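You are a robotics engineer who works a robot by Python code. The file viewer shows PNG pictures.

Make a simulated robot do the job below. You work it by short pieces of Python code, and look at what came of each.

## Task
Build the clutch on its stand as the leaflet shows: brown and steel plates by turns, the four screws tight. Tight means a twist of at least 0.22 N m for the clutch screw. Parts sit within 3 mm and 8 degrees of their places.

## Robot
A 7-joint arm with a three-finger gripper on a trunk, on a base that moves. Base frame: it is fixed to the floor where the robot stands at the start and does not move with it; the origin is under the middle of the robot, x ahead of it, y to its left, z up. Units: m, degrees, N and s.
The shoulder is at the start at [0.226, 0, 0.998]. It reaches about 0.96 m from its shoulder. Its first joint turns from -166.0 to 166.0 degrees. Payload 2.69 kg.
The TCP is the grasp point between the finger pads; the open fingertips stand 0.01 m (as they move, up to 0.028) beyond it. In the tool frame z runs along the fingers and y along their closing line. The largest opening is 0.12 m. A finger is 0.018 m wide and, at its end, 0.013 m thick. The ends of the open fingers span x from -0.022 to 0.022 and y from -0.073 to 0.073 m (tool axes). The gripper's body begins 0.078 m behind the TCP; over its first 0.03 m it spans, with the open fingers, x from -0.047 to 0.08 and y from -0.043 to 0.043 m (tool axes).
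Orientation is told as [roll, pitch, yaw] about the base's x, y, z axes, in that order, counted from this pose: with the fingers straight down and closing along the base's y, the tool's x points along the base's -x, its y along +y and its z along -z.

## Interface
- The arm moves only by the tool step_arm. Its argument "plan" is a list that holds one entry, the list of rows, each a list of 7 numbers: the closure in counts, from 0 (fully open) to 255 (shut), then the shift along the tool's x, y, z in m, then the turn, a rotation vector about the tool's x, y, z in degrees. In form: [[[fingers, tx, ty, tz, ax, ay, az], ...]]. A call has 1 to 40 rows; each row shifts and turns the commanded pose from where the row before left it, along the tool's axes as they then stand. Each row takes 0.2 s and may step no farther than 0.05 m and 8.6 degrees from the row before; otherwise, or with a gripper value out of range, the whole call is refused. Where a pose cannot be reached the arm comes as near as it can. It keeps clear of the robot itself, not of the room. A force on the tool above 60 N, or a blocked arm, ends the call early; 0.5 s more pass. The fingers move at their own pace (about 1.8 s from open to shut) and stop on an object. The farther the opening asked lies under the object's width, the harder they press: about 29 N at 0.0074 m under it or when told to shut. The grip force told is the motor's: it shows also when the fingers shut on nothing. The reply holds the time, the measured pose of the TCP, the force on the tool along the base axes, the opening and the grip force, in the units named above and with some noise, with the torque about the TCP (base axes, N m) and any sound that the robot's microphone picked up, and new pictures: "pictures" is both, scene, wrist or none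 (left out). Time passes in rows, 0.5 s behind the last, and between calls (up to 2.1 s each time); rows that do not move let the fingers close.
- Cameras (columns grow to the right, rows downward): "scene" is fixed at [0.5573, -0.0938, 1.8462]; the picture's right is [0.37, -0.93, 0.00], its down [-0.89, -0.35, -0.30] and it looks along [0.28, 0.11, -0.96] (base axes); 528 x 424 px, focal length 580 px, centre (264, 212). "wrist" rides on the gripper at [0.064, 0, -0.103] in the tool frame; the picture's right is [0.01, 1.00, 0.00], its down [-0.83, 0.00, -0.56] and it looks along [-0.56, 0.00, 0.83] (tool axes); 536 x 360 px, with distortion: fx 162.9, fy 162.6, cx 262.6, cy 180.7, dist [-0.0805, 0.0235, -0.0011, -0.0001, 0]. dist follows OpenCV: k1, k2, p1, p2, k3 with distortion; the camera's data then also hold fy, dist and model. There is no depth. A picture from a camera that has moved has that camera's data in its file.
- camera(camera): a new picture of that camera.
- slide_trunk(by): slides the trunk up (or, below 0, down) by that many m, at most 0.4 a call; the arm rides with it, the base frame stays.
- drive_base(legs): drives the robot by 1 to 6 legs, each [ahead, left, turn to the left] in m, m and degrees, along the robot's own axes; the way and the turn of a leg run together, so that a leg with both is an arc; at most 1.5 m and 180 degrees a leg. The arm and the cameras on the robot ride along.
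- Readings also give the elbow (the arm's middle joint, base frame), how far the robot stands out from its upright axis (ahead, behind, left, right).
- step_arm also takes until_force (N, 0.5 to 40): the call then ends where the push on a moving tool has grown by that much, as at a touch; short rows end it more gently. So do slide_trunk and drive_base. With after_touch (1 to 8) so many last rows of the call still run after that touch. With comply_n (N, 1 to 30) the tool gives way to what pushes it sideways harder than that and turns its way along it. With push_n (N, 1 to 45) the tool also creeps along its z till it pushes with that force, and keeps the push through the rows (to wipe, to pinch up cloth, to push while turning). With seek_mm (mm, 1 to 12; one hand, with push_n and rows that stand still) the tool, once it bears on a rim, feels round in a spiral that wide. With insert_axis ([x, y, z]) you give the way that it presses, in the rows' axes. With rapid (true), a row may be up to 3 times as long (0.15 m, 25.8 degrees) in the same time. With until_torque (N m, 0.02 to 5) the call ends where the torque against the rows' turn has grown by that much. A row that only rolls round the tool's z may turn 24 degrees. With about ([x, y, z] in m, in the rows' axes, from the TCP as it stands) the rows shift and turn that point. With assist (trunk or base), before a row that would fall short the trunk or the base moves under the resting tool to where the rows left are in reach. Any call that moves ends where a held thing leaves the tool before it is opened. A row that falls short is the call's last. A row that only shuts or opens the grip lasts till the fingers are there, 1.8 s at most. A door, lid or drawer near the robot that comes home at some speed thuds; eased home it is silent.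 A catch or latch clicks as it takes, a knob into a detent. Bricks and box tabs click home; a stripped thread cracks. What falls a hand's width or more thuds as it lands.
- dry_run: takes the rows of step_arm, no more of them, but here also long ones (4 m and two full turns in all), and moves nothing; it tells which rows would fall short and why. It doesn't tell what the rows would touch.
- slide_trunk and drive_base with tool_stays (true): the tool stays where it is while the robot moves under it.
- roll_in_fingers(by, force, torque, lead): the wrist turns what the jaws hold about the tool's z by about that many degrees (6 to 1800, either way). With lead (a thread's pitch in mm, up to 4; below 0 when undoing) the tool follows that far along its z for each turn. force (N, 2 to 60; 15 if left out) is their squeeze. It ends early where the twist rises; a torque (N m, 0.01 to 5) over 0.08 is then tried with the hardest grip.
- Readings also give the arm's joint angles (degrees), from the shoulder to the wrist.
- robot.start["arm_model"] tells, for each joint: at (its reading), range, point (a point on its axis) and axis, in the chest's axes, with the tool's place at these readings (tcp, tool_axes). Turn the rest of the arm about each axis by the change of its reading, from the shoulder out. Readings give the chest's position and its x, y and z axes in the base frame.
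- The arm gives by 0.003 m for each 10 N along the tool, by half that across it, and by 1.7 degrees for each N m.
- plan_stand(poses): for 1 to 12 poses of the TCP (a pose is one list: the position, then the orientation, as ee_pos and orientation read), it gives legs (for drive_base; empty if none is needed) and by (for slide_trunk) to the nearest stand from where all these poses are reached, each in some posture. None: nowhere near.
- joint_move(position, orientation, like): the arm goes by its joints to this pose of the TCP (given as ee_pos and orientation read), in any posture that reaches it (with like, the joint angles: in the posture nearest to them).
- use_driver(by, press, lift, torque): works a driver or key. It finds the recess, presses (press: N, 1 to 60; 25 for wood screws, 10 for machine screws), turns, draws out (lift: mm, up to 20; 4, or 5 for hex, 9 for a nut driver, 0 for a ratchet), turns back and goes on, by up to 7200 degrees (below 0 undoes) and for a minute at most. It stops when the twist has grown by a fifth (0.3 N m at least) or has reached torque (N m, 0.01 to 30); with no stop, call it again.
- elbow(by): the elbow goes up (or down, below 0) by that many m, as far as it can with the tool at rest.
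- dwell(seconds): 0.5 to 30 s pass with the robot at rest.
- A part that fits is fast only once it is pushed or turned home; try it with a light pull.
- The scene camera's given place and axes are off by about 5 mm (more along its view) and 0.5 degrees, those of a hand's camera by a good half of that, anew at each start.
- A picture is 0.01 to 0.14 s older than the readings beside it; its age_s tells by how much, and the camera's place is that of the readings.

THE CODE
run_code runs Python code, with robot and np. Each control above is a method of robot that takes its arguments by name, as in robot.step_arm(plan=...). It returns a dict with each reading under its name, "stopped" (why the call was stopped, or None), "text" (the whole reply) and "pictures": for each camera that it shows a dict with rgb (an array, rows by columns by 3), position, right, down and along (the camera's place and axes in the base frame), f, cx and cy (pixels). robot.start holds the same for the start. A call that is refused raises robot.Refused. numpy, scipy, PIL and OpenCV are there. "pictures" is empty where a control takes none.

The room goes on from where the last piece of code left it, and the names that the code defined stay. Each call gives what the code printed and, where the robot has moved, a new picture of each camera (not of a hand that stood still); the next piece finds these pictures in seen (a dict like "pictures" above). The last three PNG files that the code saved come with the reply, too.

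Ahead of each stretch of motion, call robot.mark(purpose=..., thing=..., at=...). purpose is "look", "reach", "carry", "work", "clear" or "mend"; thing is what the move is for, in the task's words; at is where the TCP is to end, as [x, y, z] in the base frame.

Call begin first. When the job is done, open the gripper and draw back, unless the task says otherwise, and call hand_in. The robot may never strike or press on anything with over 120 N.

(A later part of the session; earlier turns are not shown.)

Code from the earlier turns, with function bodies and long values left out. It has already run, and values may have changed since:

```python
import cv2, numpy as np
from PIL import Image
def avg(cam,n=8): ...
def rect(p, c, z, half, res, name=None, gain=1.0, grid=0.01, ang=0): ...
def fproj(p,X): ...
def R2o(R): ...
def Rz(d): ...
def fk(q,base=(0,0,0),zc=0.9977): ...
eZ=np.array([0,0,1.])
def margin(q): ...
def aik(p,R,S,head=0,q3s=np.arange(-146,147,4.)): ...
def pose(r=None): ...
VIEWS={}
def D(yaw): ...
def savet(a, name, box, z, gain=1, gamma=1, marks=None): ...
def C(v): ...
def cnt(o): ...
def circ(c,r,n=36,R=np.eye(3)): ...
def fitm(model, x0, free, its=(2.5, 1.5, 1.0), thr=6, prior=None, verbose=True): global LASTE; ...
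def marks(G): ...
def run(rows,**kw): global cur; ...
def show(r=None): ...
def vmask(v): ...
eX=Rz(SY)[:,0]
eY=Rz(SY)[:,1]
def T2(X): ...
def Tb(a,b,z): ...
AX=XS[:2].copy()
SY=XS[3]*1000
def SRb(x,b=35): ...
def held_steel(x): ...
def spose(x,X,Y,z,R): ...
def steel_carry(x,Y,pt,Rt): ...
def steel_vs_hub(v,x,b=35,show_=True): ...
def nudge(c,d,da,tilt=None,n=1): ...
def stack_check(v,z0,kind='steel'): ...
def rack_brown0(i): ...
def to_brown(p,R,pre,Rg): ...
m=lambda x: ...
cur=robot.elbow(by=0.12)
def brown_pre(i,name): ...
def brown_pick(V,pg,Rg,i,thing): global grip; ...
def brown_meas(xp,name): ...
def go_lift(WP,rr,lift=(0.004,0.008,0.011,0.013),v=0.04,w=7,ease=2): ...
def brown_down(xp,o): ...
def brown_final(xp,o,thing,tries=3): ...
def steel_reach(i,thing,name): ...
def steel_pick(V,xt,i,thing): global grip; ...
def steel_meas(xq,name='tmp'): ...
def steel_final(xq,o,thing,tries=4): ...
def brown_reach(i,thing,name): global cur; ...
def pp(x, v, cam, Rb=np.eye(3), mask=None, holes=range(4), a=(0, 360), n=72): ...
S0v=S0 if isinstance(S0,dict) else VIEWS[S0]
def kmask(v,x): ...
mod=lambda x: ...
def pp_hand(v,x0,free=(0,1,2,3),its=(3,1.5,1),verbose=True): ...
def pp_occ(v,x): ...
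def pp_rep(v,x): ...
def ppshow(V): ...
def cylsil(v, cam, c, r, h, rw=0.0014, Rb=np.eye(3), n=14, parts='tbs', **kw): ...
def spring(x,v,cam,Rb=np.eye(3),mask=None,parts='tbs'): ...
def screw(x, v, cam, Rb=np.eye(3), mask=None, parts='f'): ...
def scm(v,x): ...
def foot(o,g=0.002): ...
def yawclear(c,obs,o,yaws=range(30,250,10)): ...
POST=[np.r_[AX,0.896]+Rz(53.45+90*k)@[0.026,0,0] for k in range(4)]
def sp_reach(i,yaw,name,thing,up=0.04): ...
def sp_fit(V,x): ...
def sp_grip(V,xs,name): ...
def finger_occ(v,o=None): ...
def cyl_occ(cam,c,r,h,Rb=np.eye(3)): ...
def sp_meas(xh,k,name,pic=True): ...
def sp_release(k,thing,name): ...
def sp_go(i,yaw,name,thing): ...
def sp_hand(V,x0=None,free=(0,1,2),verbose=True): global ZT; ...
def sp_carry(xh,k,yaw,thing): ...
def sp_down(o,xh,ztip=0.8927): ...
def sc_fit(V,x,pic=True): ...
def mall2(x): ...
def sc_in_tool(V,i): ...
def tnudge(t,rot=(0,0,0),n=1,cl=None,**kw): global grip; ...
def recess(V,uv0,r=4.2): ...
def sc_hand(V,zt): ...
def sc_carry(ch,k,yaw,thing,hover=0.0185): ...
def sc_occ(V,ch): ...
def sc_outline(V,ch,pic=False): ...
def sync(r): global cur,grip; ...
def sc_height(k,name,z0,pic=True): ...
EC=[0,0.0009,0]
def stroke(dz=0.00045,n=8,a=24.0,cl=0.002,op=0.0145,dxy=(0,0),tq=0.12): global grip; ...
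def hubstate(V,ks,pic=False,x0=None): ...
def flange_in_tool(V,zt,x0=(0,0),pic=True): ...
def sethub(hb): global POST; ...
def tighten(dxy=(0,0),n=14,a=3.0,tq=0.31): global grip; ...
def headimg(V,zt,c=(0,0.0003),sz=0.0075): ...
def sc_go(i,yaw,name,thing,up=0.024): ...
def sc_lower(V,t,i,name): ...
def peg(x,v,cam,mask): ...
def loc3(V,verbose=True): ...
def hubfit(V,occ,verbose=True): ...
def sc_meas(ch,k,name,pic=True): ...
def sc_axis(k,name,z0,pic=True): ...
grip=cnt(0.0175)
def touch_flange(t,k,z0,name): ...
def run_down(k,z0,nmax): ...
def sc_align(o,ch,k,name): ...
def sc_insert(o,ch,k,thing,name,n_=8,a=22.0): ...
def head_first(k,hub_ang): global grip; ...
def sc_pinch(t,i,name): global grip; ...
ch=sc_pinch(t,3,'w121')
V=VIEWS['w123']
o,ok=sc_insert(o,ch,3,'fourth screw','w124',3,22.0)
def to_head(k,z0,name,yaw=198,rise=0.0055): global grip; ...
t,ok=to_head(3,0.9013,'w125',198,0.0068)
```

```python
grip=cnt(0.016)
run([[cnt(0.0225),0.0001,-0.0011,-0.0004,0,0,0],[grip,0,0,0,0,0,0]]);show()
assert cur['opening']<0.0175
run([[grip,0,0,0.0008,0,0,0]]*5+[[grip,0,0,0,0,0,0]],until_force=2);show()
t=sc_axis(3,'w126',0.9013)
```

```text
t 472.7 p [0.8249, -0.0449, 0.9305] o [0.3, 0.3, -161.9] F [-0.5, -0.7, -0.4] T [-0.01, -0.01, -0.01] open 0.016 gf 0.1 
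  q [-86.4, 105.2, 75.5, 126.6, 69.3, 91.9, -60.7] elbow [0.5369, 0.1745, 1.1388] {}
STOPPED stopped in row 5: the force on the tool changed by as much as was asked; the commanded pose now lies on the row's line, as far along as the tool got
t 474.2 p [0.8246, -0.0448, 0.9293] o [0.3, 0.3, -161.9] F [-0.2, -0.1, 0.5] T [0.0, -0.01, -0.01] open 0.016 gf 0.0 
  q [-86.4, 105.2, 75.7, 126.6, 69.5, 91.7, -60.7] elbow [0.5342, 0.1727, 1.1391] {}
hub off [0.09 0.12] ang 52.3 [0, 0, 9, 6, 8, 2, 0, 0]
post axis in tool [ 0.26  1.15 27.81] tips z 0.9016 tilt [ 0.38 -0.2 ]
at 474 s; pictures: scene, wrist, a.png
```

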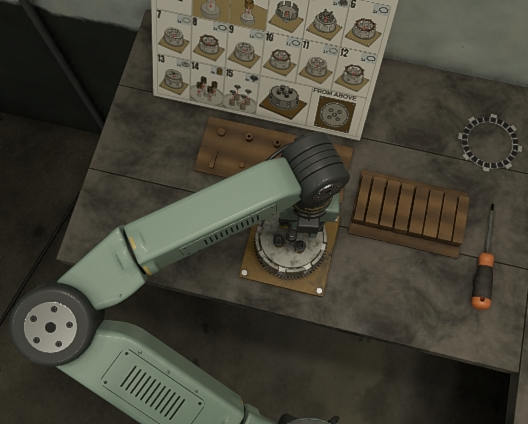

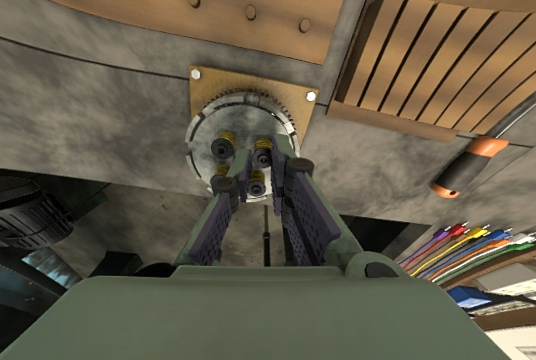

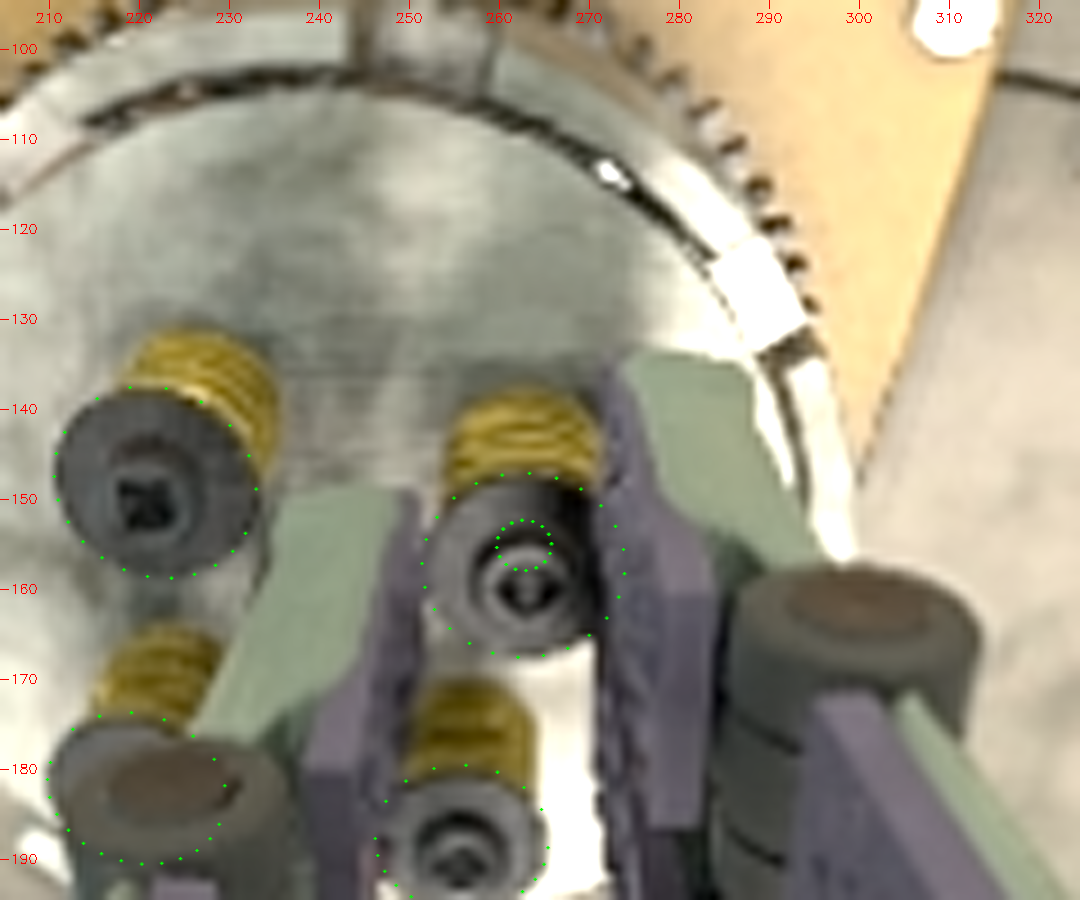

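```python
z0=0.9015
s=head_first(3,52.3);z0-=0.00053;t=sc_axis(3,'tmp',z0)
if not s: z0,s=run_down(3,z0,3)
```

```text
t 475.2 p [0.8245, -0.0445, 0.9294] o [0.4, 0.3, -161.9] F [1.3, -0.9, 1.0] T [-0.05, 0.01, -0.01] open 0.0079 gf 20.8 
  q [-86.5, 105.1, 75.6, 126.7, 69.5, 91.7, -60.6] elbow [0.5367, 0.1729, 1.1389] {'mean force': [0.03, -0.83, 0.5]}
t 477.6 p [0.8244, -0.0477, 0.9289] o [-0.3, -0.3, 6.4] F [0.0, -0.7, 0.0] T [0.0, -0.01, 0.05] open 0.0079 gf 20.7 
  q [-79.4, 85.6, 65.8, 126.6, 78.7, 111.5, 125.3] elbow [0.5766, 0.1795, 1.0264] {}
   None
hub off [-0.46  1.09] ang 51.73 [0, 0, 2, 3, 7, 7, 11, 7]
post axis in tool [ 0.5   1.09 27.92] tips z 0.90223 tilt [ 0.34 -0.25]
t 483.1 p [0.8247, -0.0443, 0.9281] o [-0.2, -0.4, 5.9] F [-0.7, -1.3, 0.2] T [-0.07, -0.03, -0.01] open 0.0082 gf 21.2 
  q [-79.9, 86.5, 66.4, 126.7, 78.5, 110.5, 125.9] elbow [0.5758, 0.1809, 1.0268] {}
   None
hub off [-0.3   1.49] ang 53.66 [0, 0, 2, 3, 14, 1, 10, 7]
post axis in tool [-0.42  1.62 27.84] tips z 0.90156 tilt [ 0.42 -0.16]
t 488.8 p [0.8245, -0.0473, 0.9284] o [-0.3, -0.4, 6.2] F [-1.0, -0.3, -0.3] T [0.0, 0.02, 0.02] open 0.0072 gf 19.5 
  q [-80.1, 87.1, 66.8, 126.8, 78.2, 109.7, 125.7] elbow [0.5732, 0.1797, 1.0323] {}
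   None
hub off [-0.99  0.92] ang 51.87 [0, 0, 2, 3, 8, 7, 9, 7]
post axis in tool [ 0.9   1.13 28.23] tips z 0.90153 tilt [ 0.44 -0.24]
t 494.4 p [0.8253, -0.0464, 0.9271] o [-0.3, -0.5, 6.2] F [0.1, -1.1, 0.2] T [-0.14, -0.02, 0.01] open 0.0072 gf 22.2 
  q [-80.3, 87.6, 67.2, 126.8, 78.1, 109.1, 125.8] elbow [0.5743, 0.1806, 1.0377] {}
   None
hub off [-0.76  1.14] ang 51.67 [0, 0, 2, 3, 7, 7, 9, 7]
post axis in tool [ 1.05  1.37 28.22] tips z 0.90097 tilt [ 0.53 -0.24]
at 494 s; pictures: scene, wrist, a.png
```

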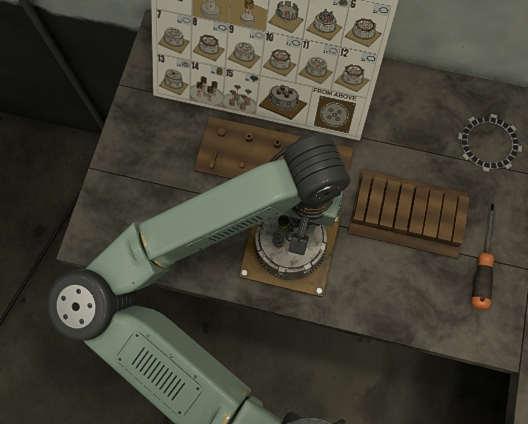

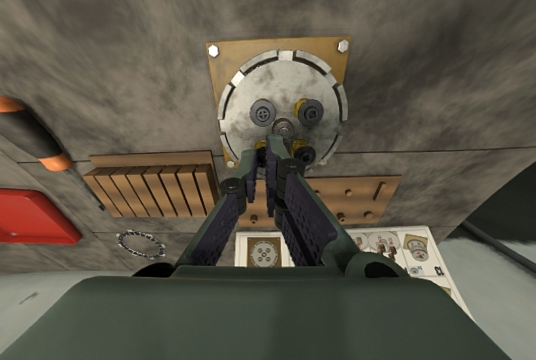

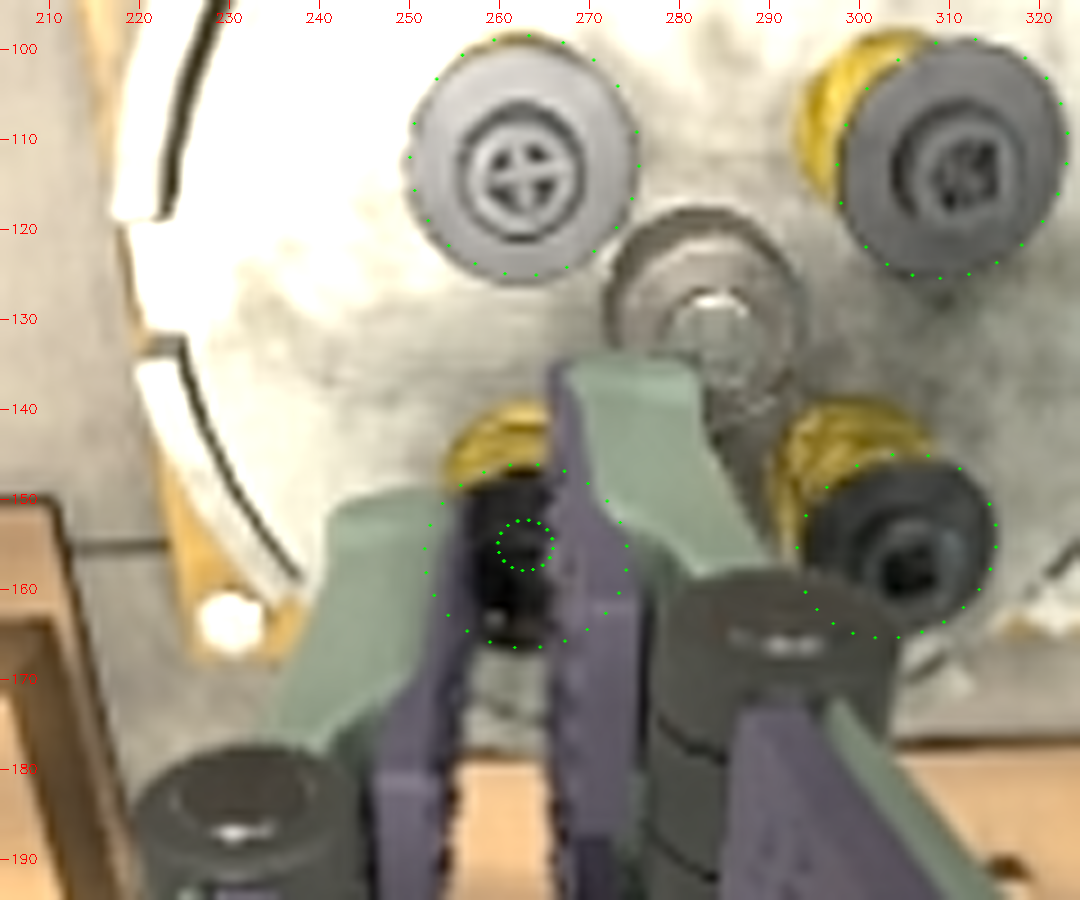

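```python
for dz in(0.0008,0.0006,0.0006):
    if not 0.0066<cur['opening']<0.0105: print('NOT ON HEAD');break
    s=stroke(dz=dz if cur['wrist_force'][2]<1.5 else 0.0002,cl=0.003);z0-=0.00055;t=sc_axis(3,'tmp',z0)
    if s: break
```

```text
t 499.7 p [0.8251, -0.0462, 0.9266] o [-0.6, -0.9, 5.9] F [1.1, -2.2, 0.1] T [-0.06, -0.03, -0.02] open 0.0072 gf 21.6 
  q [-81.0, 87.9, 67.4, 127.1, 78.0, 108.1, 126.5] elbow [0.5698, 0.1816, 1.0379] {}
   None
hub off [-0.81  0.74] ang 52.12 [0, 0, 3, 3, 6, 7, 10, 7]
post axis in tool [ 1.08  1.34 28.21] tips z 0.90042 tilt [ 0.95 -0.5 ]
t 505.2 p [0.8248, -0.0468, 0.9261] o [-0.4, -1.1, 6.3] F [-0.3, -1.2, 0.0] T [-0.05, 0.0, 0.04] open 0.0072 gf 22.3 
  q [-81.2, 88.5, 67.8, 127.3, 78.0, 107.5, 126.0] elbow [0.5673, 0.1815, 1.0393] {}
   None
hub off [-0.71  0.53] ang 52.35 [0, 0, 2, 3, 8, 5, 10, 7]
post axis in tool [ 1.06  1.38 28.09] tips z 0.89976 tilt [ 1.14 -0.27]
t 510.7 p [0.8249, -0.0465, 0.9257] o [-0.6, -1.2, 6.4] F [0.1, -1.6, -0.4] T [-0.05, 0.01, 0.03] open 0.0072 gf 21.2 
  q [-81.5, 88.7, 68.0, 127.4, 77.9, 106.9, 126.2] elbow [0.5646, 0.1839, 1.0399] {}
   None
hub off [-0.48  0.6 ] ang 52.51 [0, 0, 2, 3, 7, 5, 11, 7]
post axis in tool [ 1.05  1.39 28.1 ] tips z 0.89922 tilt [ 1.27 -0.47]
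at 511 s; pictures: scene, wrist, a.png
```

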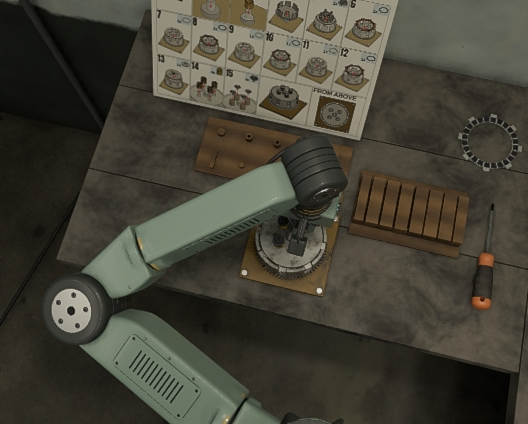

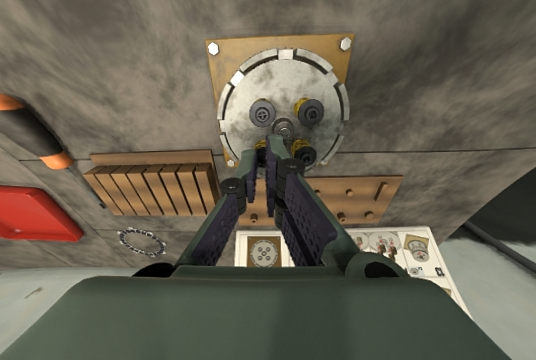

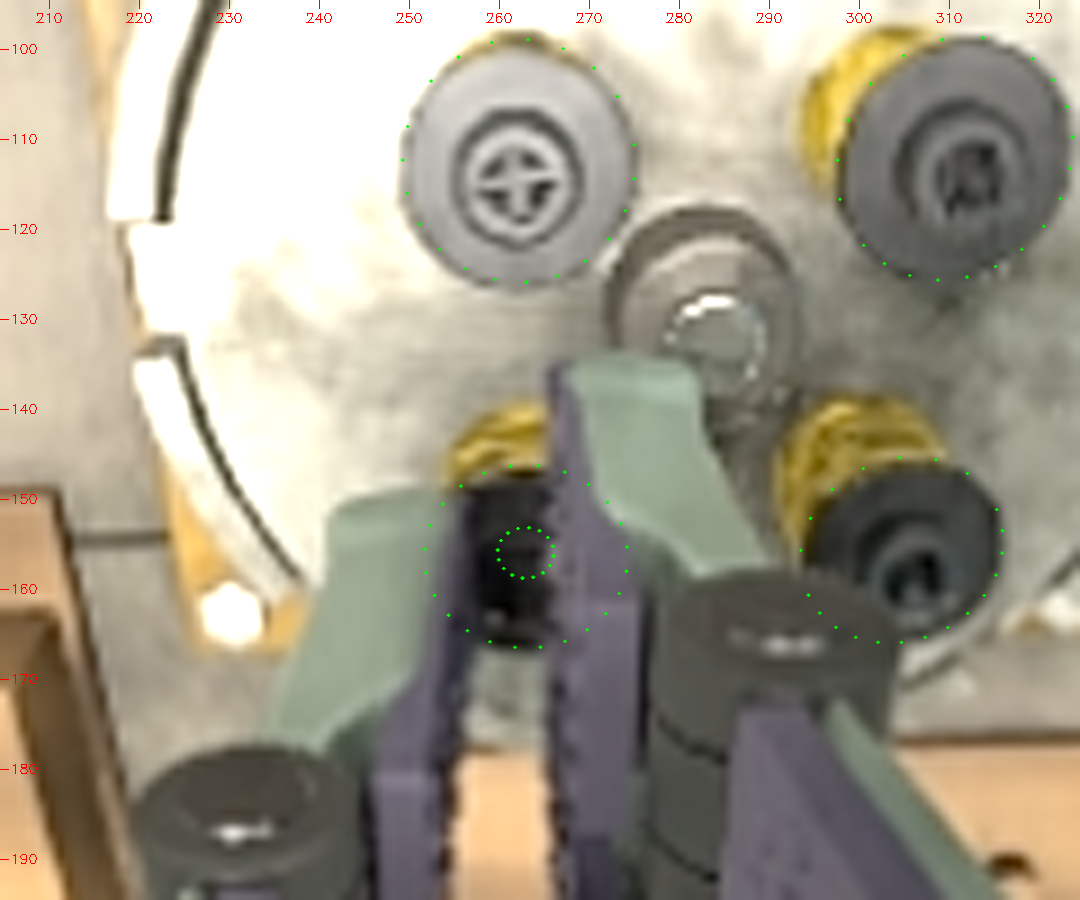

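```python
c0=Tb(0.05,-0.351,0.8175)
ims=[]
for nm in('w44','w66','w91','w95','w122','w46'):
    v=VIEWS[nm];ims.append(rect(dict(C(v),f32=v['f32']),c0[:2],0.8175,(0.135,0.04),0.0003,None,1.3,0.01,SY))
Image.fromarray(np.hstack(ims)).save('a.png')
```

```text
at 511 s; pictures: a.png
```

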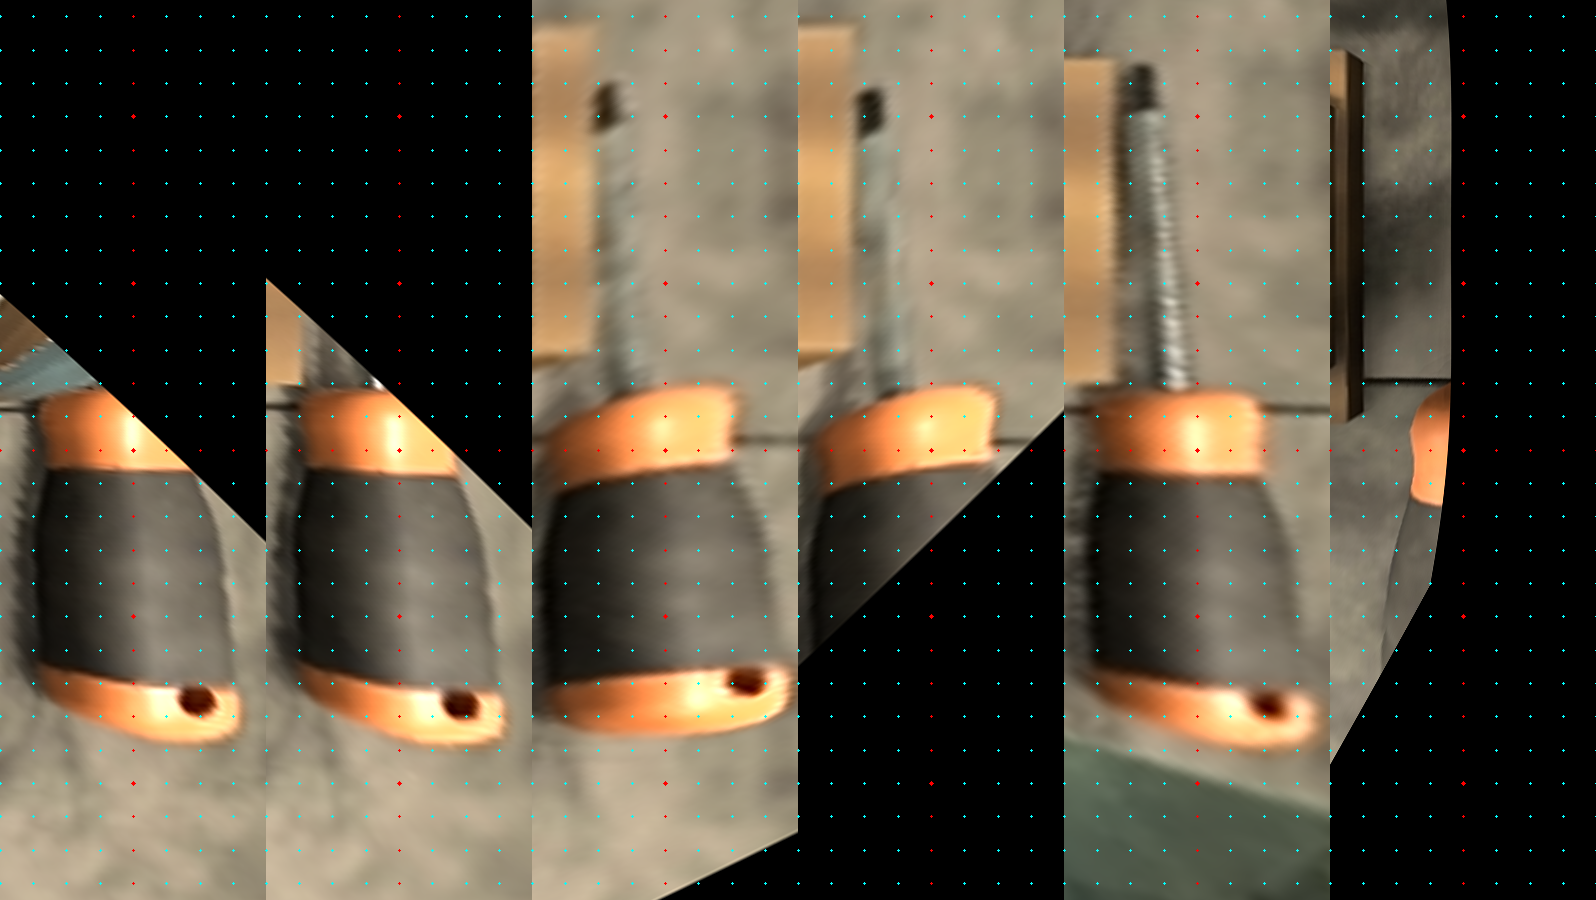

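```python
SS_=np.array([0.004,0.008,0.014,0.022,0.035,0.05,0.065,0.08,0.09,0.098])
RR0=np.array([0.0115,0.0148,0.0165,0.0168,0.0168,0.016,0.0148,0.013,0.013,0.0132])
def drv_sil(v,cam,b,u,rs,ss=None,shaft=(0.112,0.19),mask=None,n=3,smin=0.0,thr=6):
    # outline of a body of revolution with butt b and axis u
    ss=SS_ if ss is None else ss;G=[];e=np.array(cam['position'])
    s=np.r_[np.interp(np.arange(0,len(ss)-1+1e-9,1/n),np.arange(len(ss)),ss)];s=s[s>=smin];r=np.interp(s,ss,rs);dr=(np.interp(s+1e-3,ss,rs)-np.interp(s-1e-3,ss,rs))/2e-3
    if shaft: s2=np.linspace(*shaft,14);s=np.r_[s,s2];r=np.r_[r,0*s2+0.003];dr=np.r_[dr,0*s2]
    c=b+s[:,None]*u;w=e-c;wa=w@u;wp=w-wa[:,None]*u;rho=np.linalg.norm(wp,axis=1);e1=wp/rho[:,None];e2=np.cross(u,e1)
    cs=(r+dr*wa)/rho;ok=np.abs(cs)<0.98;cs=np.clip(cs,-0.98,0.98);sn=np.sqrt(1-cs**2)
    for sg in(1,-1):
        rad=cs[:,None]*e1+sg*sn[:,None]*e2;P=c+r[:,None]*rad;N=rad-dr[:,None]*u;N/=np.linalg.norm(N,axis=1)[:,None]
        d=P-e;T=np.cross(N,d);T/=np.linalg.norm(T,axis=1)[:,None]
        G.append(dict(v=v,cam=cam,P=P,T=T,N=N,thr=thr,mask=mask if mask is not None else vmask(v)))
    return G
def axis_of(x): 
    u=x[3]*eY+eX+x[4]*eZ;return u/np.linalg.norm(u)
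Sn=avg('scene',16);Sv=dict(S0v);Sv.pop('spl',None);Sv['f32']=Sn['f32']
vs=[Sv]+[VIEWS[k] for k in('w44','w66','w91','w95','w122','w123','w104','w60','w125')]
def mdr(x): return sum([drv_sil(v,C(v),x[:3],axis_of(x),x[5:],shaft=(0.112,0.19) if i in(0,) else None) for i,v in enumerate(vs)],[])
x0=np.r_[Tb(-0.036,-0.352,0.819),0.012,-0.05,RR0]
xd=fitm(mdr,x0,range(5),its=(3,2),verbose=False)
xd=fitm(mdr,xd,range(15),its=(2,1.5),prior=lambda x:(x[5:]-RR0)/0.002*0.3)
print(T2(xd[:3]),np.degrees(xd[3:5]))
G=mdr(xd);a=savet(Sv['f32'],None,(455,195,515,320),7,1.3,marks=marks(G[:2]))
b=savet(vs[5]['f32'],None,(345,155,470,280),7,1.1,marks=marks(G[10:12]));Image.fromarray(np.hstack([a,b])).save('a.png')
```

```text
fit [ 0.8198 -0.3804  0.8193 -0.0245 -0.0752  0.0113  0.016   0.0168  0.0169  0.0167  0.0167  0.0158  0.0123  0.0129  0.0138] n [38, 36, 16, 23, 23, 24, 27, 22, 7, 12, 3, 1, 4, 3, 11, 20, 2, 17, 28, 20] med 0.32 sd [0.4244 0.3044 0.2309 3.2412 3.2081 0.4544 0.3604 0.1882 0.1364 0.132  0.1071 0.1435 0.1418 0.1699 0.1938]
[[-0.0364 -0.3485  0.8193]] [-1.402  -4.3086]
at 511 s; pictures: a.png
```

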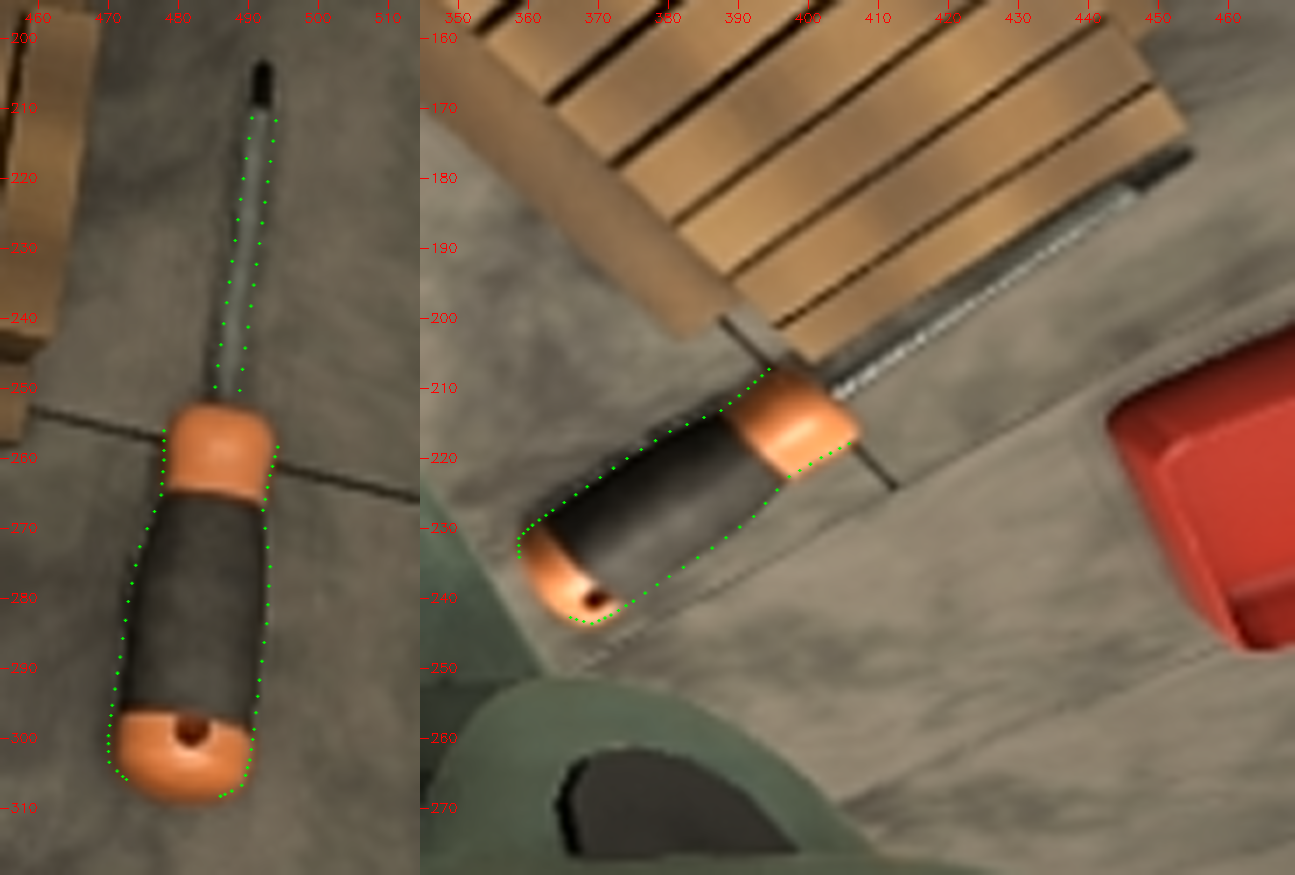

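```python
c0=Tb(-0.25,-0.3,0.8);ims=[]
for nm in('w115','w82','w80','w119','w0','w91'):
    v=VIEWS[nm];ims.append(rect(dict(C(v),f32=v['f32']),c0[:2],0.801,(0.35,0.3),0.0012,None,1.5,0.1,SY))
Image.fromarray(np.vstack([np.hstack(ims[:3]),np.hstack(ims[3:])])).save('a.png')
Image.fromarray(np.vstack([np.hstack([savet(VIEWS[k]['f32'],None,(0,0,536,360),1.6,1.5,0.8) for k in ks]) for ks in(('w0','w80'),('w112','w119'))])).save('b.png')
```

```text
at 511 s; pictures: a.png, b.png
```

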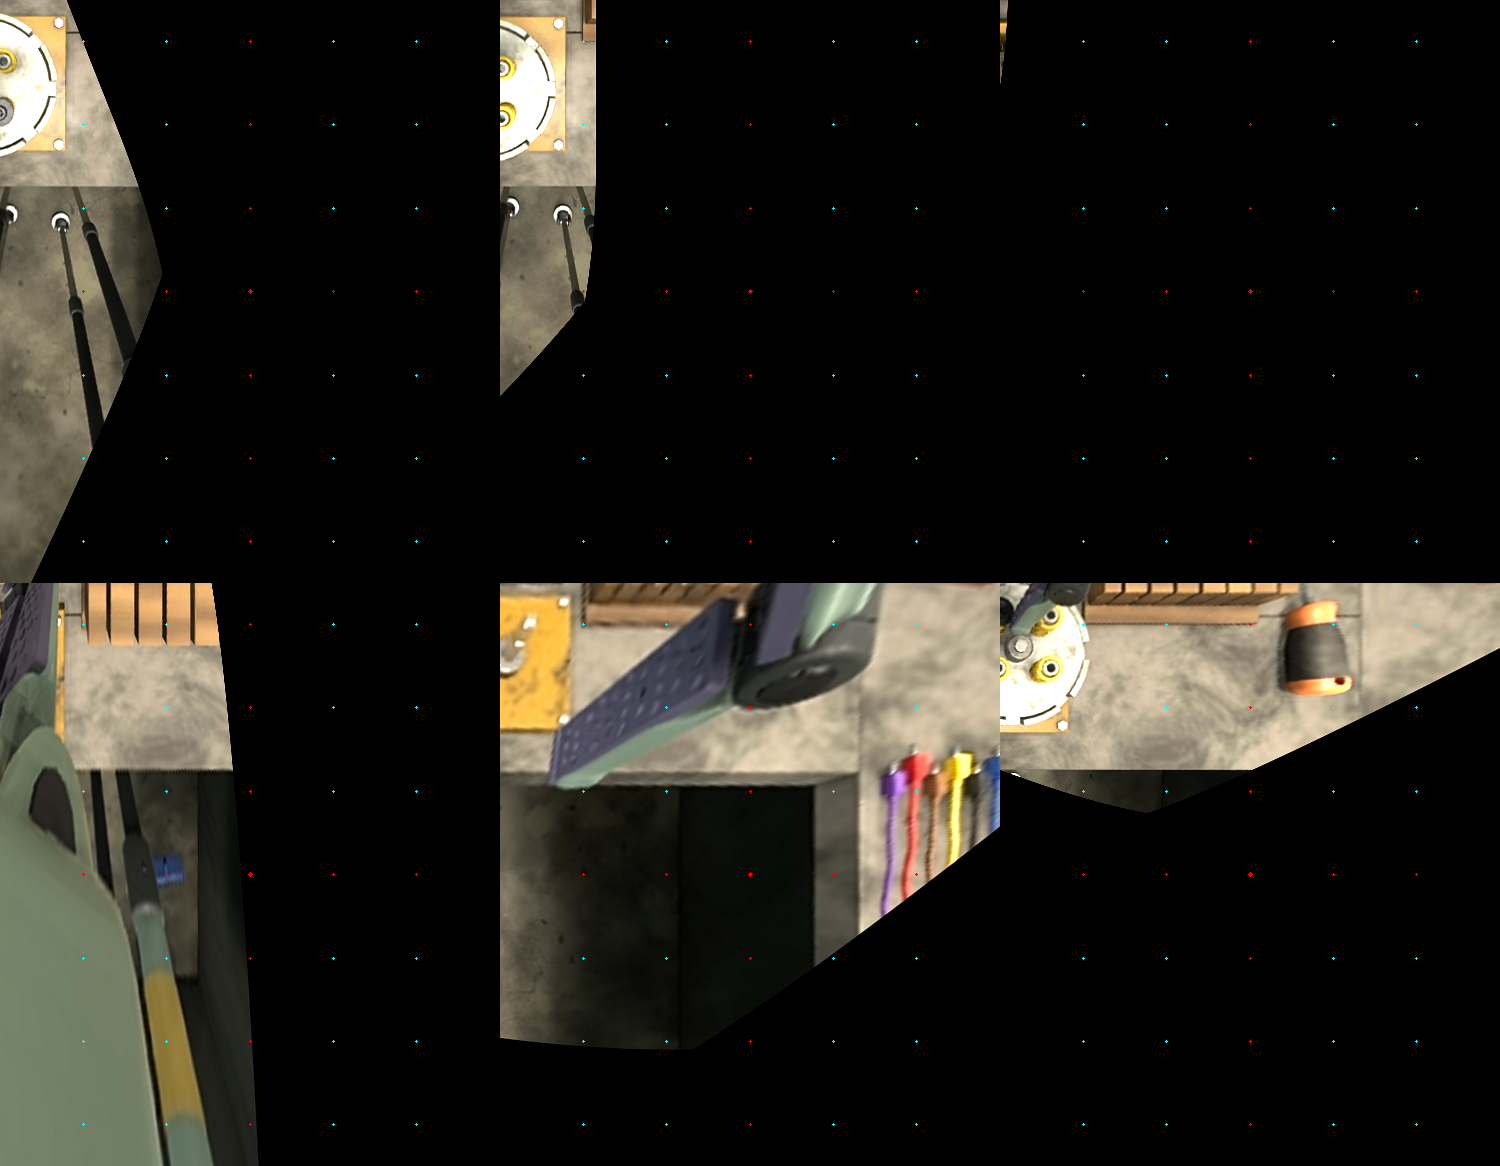

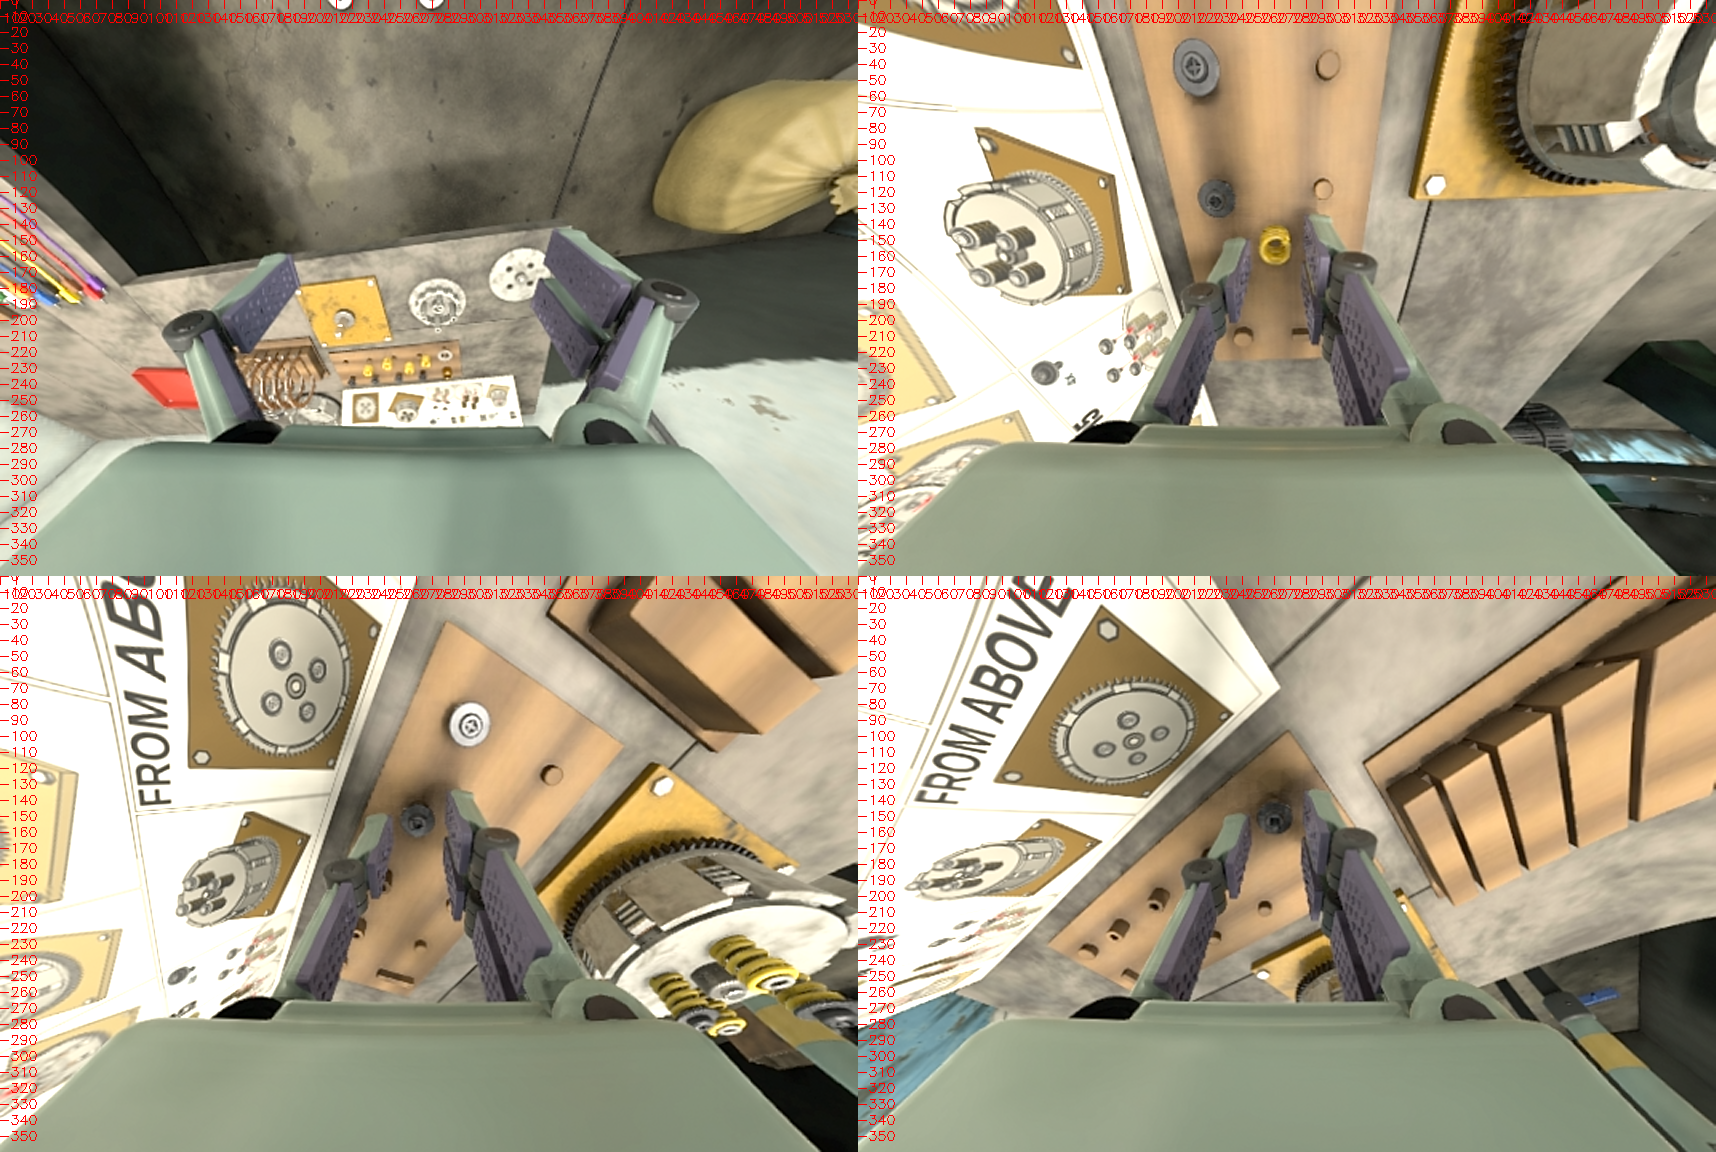

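```python
def Rdir(pitch,yaw,up=True):
    z=Rz(yaw)@[np.cos(np.radians(pitch)),0,-np.sin(np.radians(pitch))];x=Rz(yaw)@[np.sin(np.radians(pitch)),0,np.cos(np.radians(pitch))]
    if not up: x=-x
    return np.stack([x,np.cross(z,x),z],1)
base=cur['robot x, y, heading'];zc=cur['chest position'][2];Sh=fk(np.array(cur['joint angles']),base,zc)[2][1];print(Sh,cur['joint angles'])
def sols(p,R,tag):
    L=[q for q in aik(p,R,Sh,base[2],np.arange(-146,147,2.)) if q[1]>20]
    print(tag,len(L))
    for s6 in(1,-1):
        M=[q for q in L if q[5]*s6>0]
        for q in M[::max(1,len(M)//5)]: print('    ',q.round(),'m',round(margin(q)),'elbow',fk(q,base,zc)[2][3].round(2))
sols(Tb(-0.02,-0.35,0.835),Rdir(35,SY),'stage1')
sols(Tb(-0.154,-0.33,0.818),Rdir(4.3,SY),'stage2')
sols(Tb(-0.205,-0.33,0.822),Rdir(4.3,SY),'stage2 pre')
sols(np.r_[AX,1.095],D(188),'vertical')
```

```text
[ 0.4781 -0.171   1.0367] [-81.5, 88.7, 68.0, 127.4, 77.9, 106.9, 126.2]
stage1 51
     [ 112.  123. -120.  143.  145.   13.  133.] m 1 elbow [ 0.39 -0.47  1.22]
     [ 124.   96. -106.  143. -122.   22.   28.] m 4 elbow [ 0.31 -0.49  1.07]
     [ 130.   65.  -96.  143. -113.   51.    3.] m 4 elbow [ 0.3  -0.44  0.88]
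     [ 130.   35.  -86.  143. -117.   79.  -11.] m 4 elbow [ 0.37 -0.35  0.74]
     [ -13.  101.  108.  143.  134.  112. -137.] m 3 elbow [ 0.83 -0.12  1.1 ]
     [  -5.  120.  118.  143.  124.   96. -150.] m 4 elbow [ 0.8  -0.18  1.2 ]
     [ 112.  123. -120.  143.  -35.  -13.  -47.] m 1 elbow [ 0.39 -0.47  1.22]
     [ 119.  110. -112.  143.   28.  -12. -116.] m 4 elbow [ 0.34 -0.49  1.15]
     [ 125.   91. -104.  143.   62.  -27. -159.] m 4 elbow [ 0.3  -0.48  1.03]
     [130.  35. -86. 143.  63. -79. 169.] m 3 elbow [ 0.37 -0.35  0.74]
     [126.  22. -78. 143.  59. -90. 163.] m 4 elbow [ 0.42 -0.3   0.71]
     [  -8.  114.  114.  143.  -53. -102.   34.] m 4 elbow [ 0.81 -0.16  1.17]
stage2 32
     [-131.   25. -146.  140.  -82.   85.  -61.] m 1 elbow [ 0.38 -0.09  0.7 ]
     [-140.   27. -140.  140.  -81.   80.  -62.] m 7 elbow [ 0.36 -0.1   0.7 ]
     [-146.   30. -136.  140.  -79.   76.  -63.] m 7 elbow [ 0.33 -0.1   0.71]
     [ 153.   92. -134.  140.   24.   28. -153.] m 7 elbow [ 0.17 -0.35  1.03]
     [-157.   37. -130.  140.  -75.   67.  -65.] m 7 elbow [ 0.29 -0.12  0.73]
     [-131.   25. -146.  140.   98.  -85.  119.] m 1 elbow [ 0.38 -0.09  0.7 ]
     [ 138.  106. -144.  140. -125.  -41.   -1.] m 3 elbow [ 0.23 -0.42  1.11]
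     [-140.   27. -140.  140.   99.  -80.  118.] m 7 elbow [ 0.36 -0.1   0.7 ]
     [ 147.   99. -138.  140. -139.  -33.   12.] m 7 elbow [ 0.19 -0.39  1.06]
     [-149.   32. -134.  140.  102.  -74.  117.] m 7 elbow [ 0.32 -0.11  0.72]
     [-157.   37. -130.  140.  105.  -67.  115.] m 7 elbow [ 0.29 -0.12  0.73]
stage2 pre 38
     [-118.   21. -146.  138.  -77.   98.  -60.] m 1 elbow [ 0.41 -0.09  0.69]
     [-123.   22. -142.  138.  -77.   95.  -61.] m 5 elbow [ 0.4  -0.09  0.69]
     [ 152.  104. -140.  138.   32.   41. -161.] m 7 elbow [ 0.17 -0.35  1.1 ]
     [-132.   25. -136.  138.  -75.   91.  -62.] m 9 elbow [ 0.37 -0.09  0.7 ]
     [ 161.   96. -134.  138.   14.   36. -144.] m 3 elbow [ 0.14 -0.31  1.05]
     [-145.   32. -128.  138.  -71.   82.  -65.] m 9 elbow [ 0.32 -0.09  0.72]
     [-163.   49. -122.  138.  -61.   63.  -73.] m 1 elbow [ 0.22 -0.12  0.79]
     [-118.   21. -146.  138.  103.  -98.  120.] m 1 elbow [ 0.41 -0.09  0.69]
     [ 147.  108. -144.  138. -140.  -45.   11.] m 3 elbow [ 0.19 -0.38  1.12]
     [-126.   23. -140.  138.  104.  -94.  119.] m 7 elbow [ 0.39 -0.09  0.69]
     [ 155.  102. -138.  138. -153.  -39.   24.] m 9 elbow [ 0.16 -0.34  1.08]
     [-135.   26. -134.  138.  106.  -89.  118.] m 9 elbow [ 0.36 -0.09  0.7 ]
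     [-145.   32. -128.  138.  109.  -82.  115.] m 9 elbow [ 0.32 -0.09  0.72]
     [-163.   49. -122.  138.  119.  -63.  107.] m 1 elbow [ 0.22 -0.12  0.79]
vertical 16
     [ 45. 120. -60. 112. -51. 103.  71.] m 4 elbow [ 0.71 -0.37  1.23]
     [ 42. 115. -58. 112. -53. 107.  74.] m 8 elbow [ 0.73 -0.36  1.21]
     [ 39. 112. -56. 112. -55. 110.  77.] m 5 elbow [ 0.75 -0.36  1.19]
     [ 37. 108. -54. 112. -57. 114.  80.] m 1 elbow [ 0.76 -0.35  1.17]
     [-84. 108.  54. 112.  57. 114. -49.] m 1 elbow [0.54 0.16 1.17]
     [-87. 112.  56. 112.  55. 110. -47.] m 5 elbow [0.53 0.15 1.19]
     [-89. 115.  58. 112.  53. 107. -44.] m 8 elbow [0.51 0.15 1.21]
     [-92. 120.  60. 112.  51. 103. -41.] m 4 elbow [0.5  0.13 1.23]
     [  45.  120.  -60.  112.  129. -103. -109.] m 4 elbow [ 0.71 -0.37  1.23]
     [  42.  115.  -58.  112.  127. -107. -106.] m 8 elbow [ 0.73 -0.36  1.21]
     [  39.  112.  -56.  112.  125. -110. -103.] m 5 elbow [ 0.75 -0.36  1.19]
     [  37.  108.  -54.  112.  123. -114. -100.] m 1 elbow [ 0.76 -0.35  1.17]
     [ -84.  108.   54.  112. -123. -114.  131.] m 1 elbow [0.54 0.16 1.17]
     [ -87.  112.   56.  112. -125. -110.  133.] m 5 elbow [0.53 0.15 1.19]
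     [ -89.  115.   58.  112. -127. -107.  136.] m 8 elbow [0.51 0.15 1.21]
     [ -92.  120.   60.  112. -129. -103.  139.] m 4 elbow [0.5  0.13 1.23]
at 511 s; pictures: none, as the robot has not moved
```

```python
def best(p,R,S,zc_=None):
    L=[q for q in aik(p,R,S,0,np.arange(-146,147,4.)) if q[1]>60 and q[5]>0 and q[2]>-10]
    if not L: return None
    return max(L,key=margin)
KP={'s1':(Tb(-0.02,-0.35,0.835),Rdir(35,SY)),'s1e':(Tb(-0.155,-0.33,0.835),Rdir(35,SY)),'s2':(Tb(-0.154,-0.33,0.818),Rdir(4.3,SY)),'v':(np.r_[0.825,-0.03,1.10],D(188)),'v2':(np.r_[0.785,-0.03,1.092],D(20))}
for bx in(0.08,0.04,0.0,-0.03):
    for by in(-0.25,-0.17,-0.10):
        S=np.array([bx+0.2254,by,1.033]);print(bx,by)
        for k,(p,R) in KP.items():
            q=best(p,R,S);print('    ',k,None if q is None else (q.round(),round(margin(q))))
```

```text
0.08 -0.25
     s1 (array([ -36.,  100.,  106.,  128.,  146.,   86., -110.]), 18)
     s1e None
     s2 None
     v (array([-61., 119.,  82.,  67.,  65., 108., -20.]), 5)
     v2 (array([-68., 115.,  74.,  78.,  67., 109., 143.]), 6)
0.08 -0.17
     s1 (array([ -23.,  100.,  106.,  120.,  142.,   91., -114.]), 22)
     s1e (array([ -14.,  108.,  110.,  139.,  133.,  103., -136.]), 8)
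     s2 None
     v (array([-58., 118.,  78.,  74.,  65., 108., -32.]), 6)
     v2 (array([-65., 118.,  74.,  85.,  63., 107., 132.]), 6)
0.08 -0.1
     s1 (array([ -11.,   99.,  106.,  112.,  139.,   93., -115.]), 22)
     s1e (array([  -3.,  107.,  110.,  129.,  128.,  103., -136.]), 12)
     s2 (array([  28.,  113.,  146.,  123.,  130.,  114., -165.]), 1)
     v (array([-52., 116.,  74.,  78.,  66., 110., -42.]), 5)
     v2 (array([-58., 115.,  70.,  88.,  64., 109., 121.]), 6)
0.04 -0.25
     s1 (array([ -35.,  100.,  106.,  121.,  145.,   81., -107.]), 19)
     s1e (array([ -39.,   87.,  102.,  143.,  153.,  106., -108.]), 4)
     s2 (array([ -44.,   64.,  122.,  137., -144.,  110.,  -91.]), 5)
     v (array([-52., 118.,  86.,  54.,  68., 109., -15.]), 6)
     v2 (array([-62., 118.,  82.,  68.,  66., 107., 148.]), 6)
0.04 -0.17
     s1 (array([ -22.,   99.,  106.,  114.,  142.,   86., -110.]), 22)
     s1e (array([ -17.,  108.,  110.,  134.,  135.,   98., -130.]), 13)
     s2 (array([  14.,  112.,  146.,  129.,  143.,  114., -162.]), 1)
     v (array([-50., 118.,  82.,  63.,  68., 109., -27.]), 6)
     v2 (array([-58., 118.,  78.,  75.,  65., 107., 136.]), 6)
0.04 -0.1
     s1 (array([ -11.,   98.,  106.,  105.,  140.,   88., -110.]), 24)
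     s1e (array([  -6.,  106.,  110.,  125.,  131.,   99., -130.]), 16)
     s2 (array([  20.,  110.,  142.,  120.,  139.,  113., -157.]), 2)
     v (array([-45., 119.,  82.,  67.,  65., 108., -35.]), 5)
     v2 (array([-52., 115.,  74.,  79.,  67., 109., 126.]), 6)
0.0 -0.25
     s1 (array([ -32.,  105.,  110.,  114.,  142.,   74., -108.]), 19)
     s1e (array([ -39.,   90.,  102.,  137.,  151.,   99., -107.]), 10)
     s2 (array([ -43.,   65.,  118.,  133., -148.,  104.,  -93.]), 11)
     v (array([-40., 118.,  94.,  36.,  70., 110.,  -7.]), 5)
     v2 (array([-53., 118.,  86.,  56.,  68., 108., 153.]), 6)
0.0 -0.17
     s1 (array([ -22.,   99.,  106.,  107.,  142.,   81., -106.]), 22)
     s1e (array([ -22.,  100.,  106.,  129.,  141.,   98., -120.]), 17)
     s2 (array([   6.,  110.,  142.,  125.,  152.,  112., -154.]), 3)
     v (array([-40., 119.,  90.,  48.,  68., 109., -20.]), 5)
     v2 (array([-50., 117.,  82.,  64.,  68., 108., 141.]), 7)
0.0 -0.1
     s1 (array([ -11.,   98.,  106.,   98.,  140.,   84., -106.]), 24)
     s1e (array([  -8.,  106.,  110.,  120.,  133.,   95., -125.]), 18)
     s2 (array([  17.,  110.,  142.,  116.,  143.,  109., -153.]), 5)
     v (array([-37., 118.,  86.,  53.,  69., 109., -29.]), 6)
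     v2 (array([-46., 118.,  82.,  68.,  66., 107., 132.]), 6)
-0.03 -0.25
     s1 (array([ -31.,  104.,  110.,  108.,  142.,   71., -105.]), 20)
     s1e (array([ -37.,  100.,  106.,  132.,  146.,   90., -113.]), 15)
     s2 (array([ -45.,   62.,  114.,  129., -148.,   98.,  -90.]), 16)
     v None
     v2 (array([-45., 117.,  90.,  44.,  71., 109., 158.]), 6)
-0.03 -0.17
     s1 (array([ -21.,   98.,  106.,  101.,  142.,   78., -102.]), 22)
     s1e (array([ -22.,  100.,  106.,  124.,  141.,   94., -116.]), 21)
     s2 (array([ -27.,   66.,  110.,  121., -154.,  108.,  -95.]), 7)
     v (array([-30., 118.,  98.,  31.,  68., 110., -11.]), 5)
     v2 (array([-44., 117.,  86.,  54.,  69., 109., 145.]), 6)
-0.03 -0.1
     s1 (array([ -10.,   97.,  106.,   93.,  140.,   80., -103.]), 24)
     s1e (array([ -11.,   99.,  106.,  116.,  138.,   96., -117.]), 19)
     s2 (array([  11.,  107.,  138.,  112.,  150.,  107., -146.]), 8)
     v (array([-28., 119.,  94.,  39.,  68., 109., -22.]), 5)
     v2 (array([-40., 118.,  86.,  58.,  67., 107., 137.]), 6)
at 511 s; pictures: none, as the robot has not moved
```

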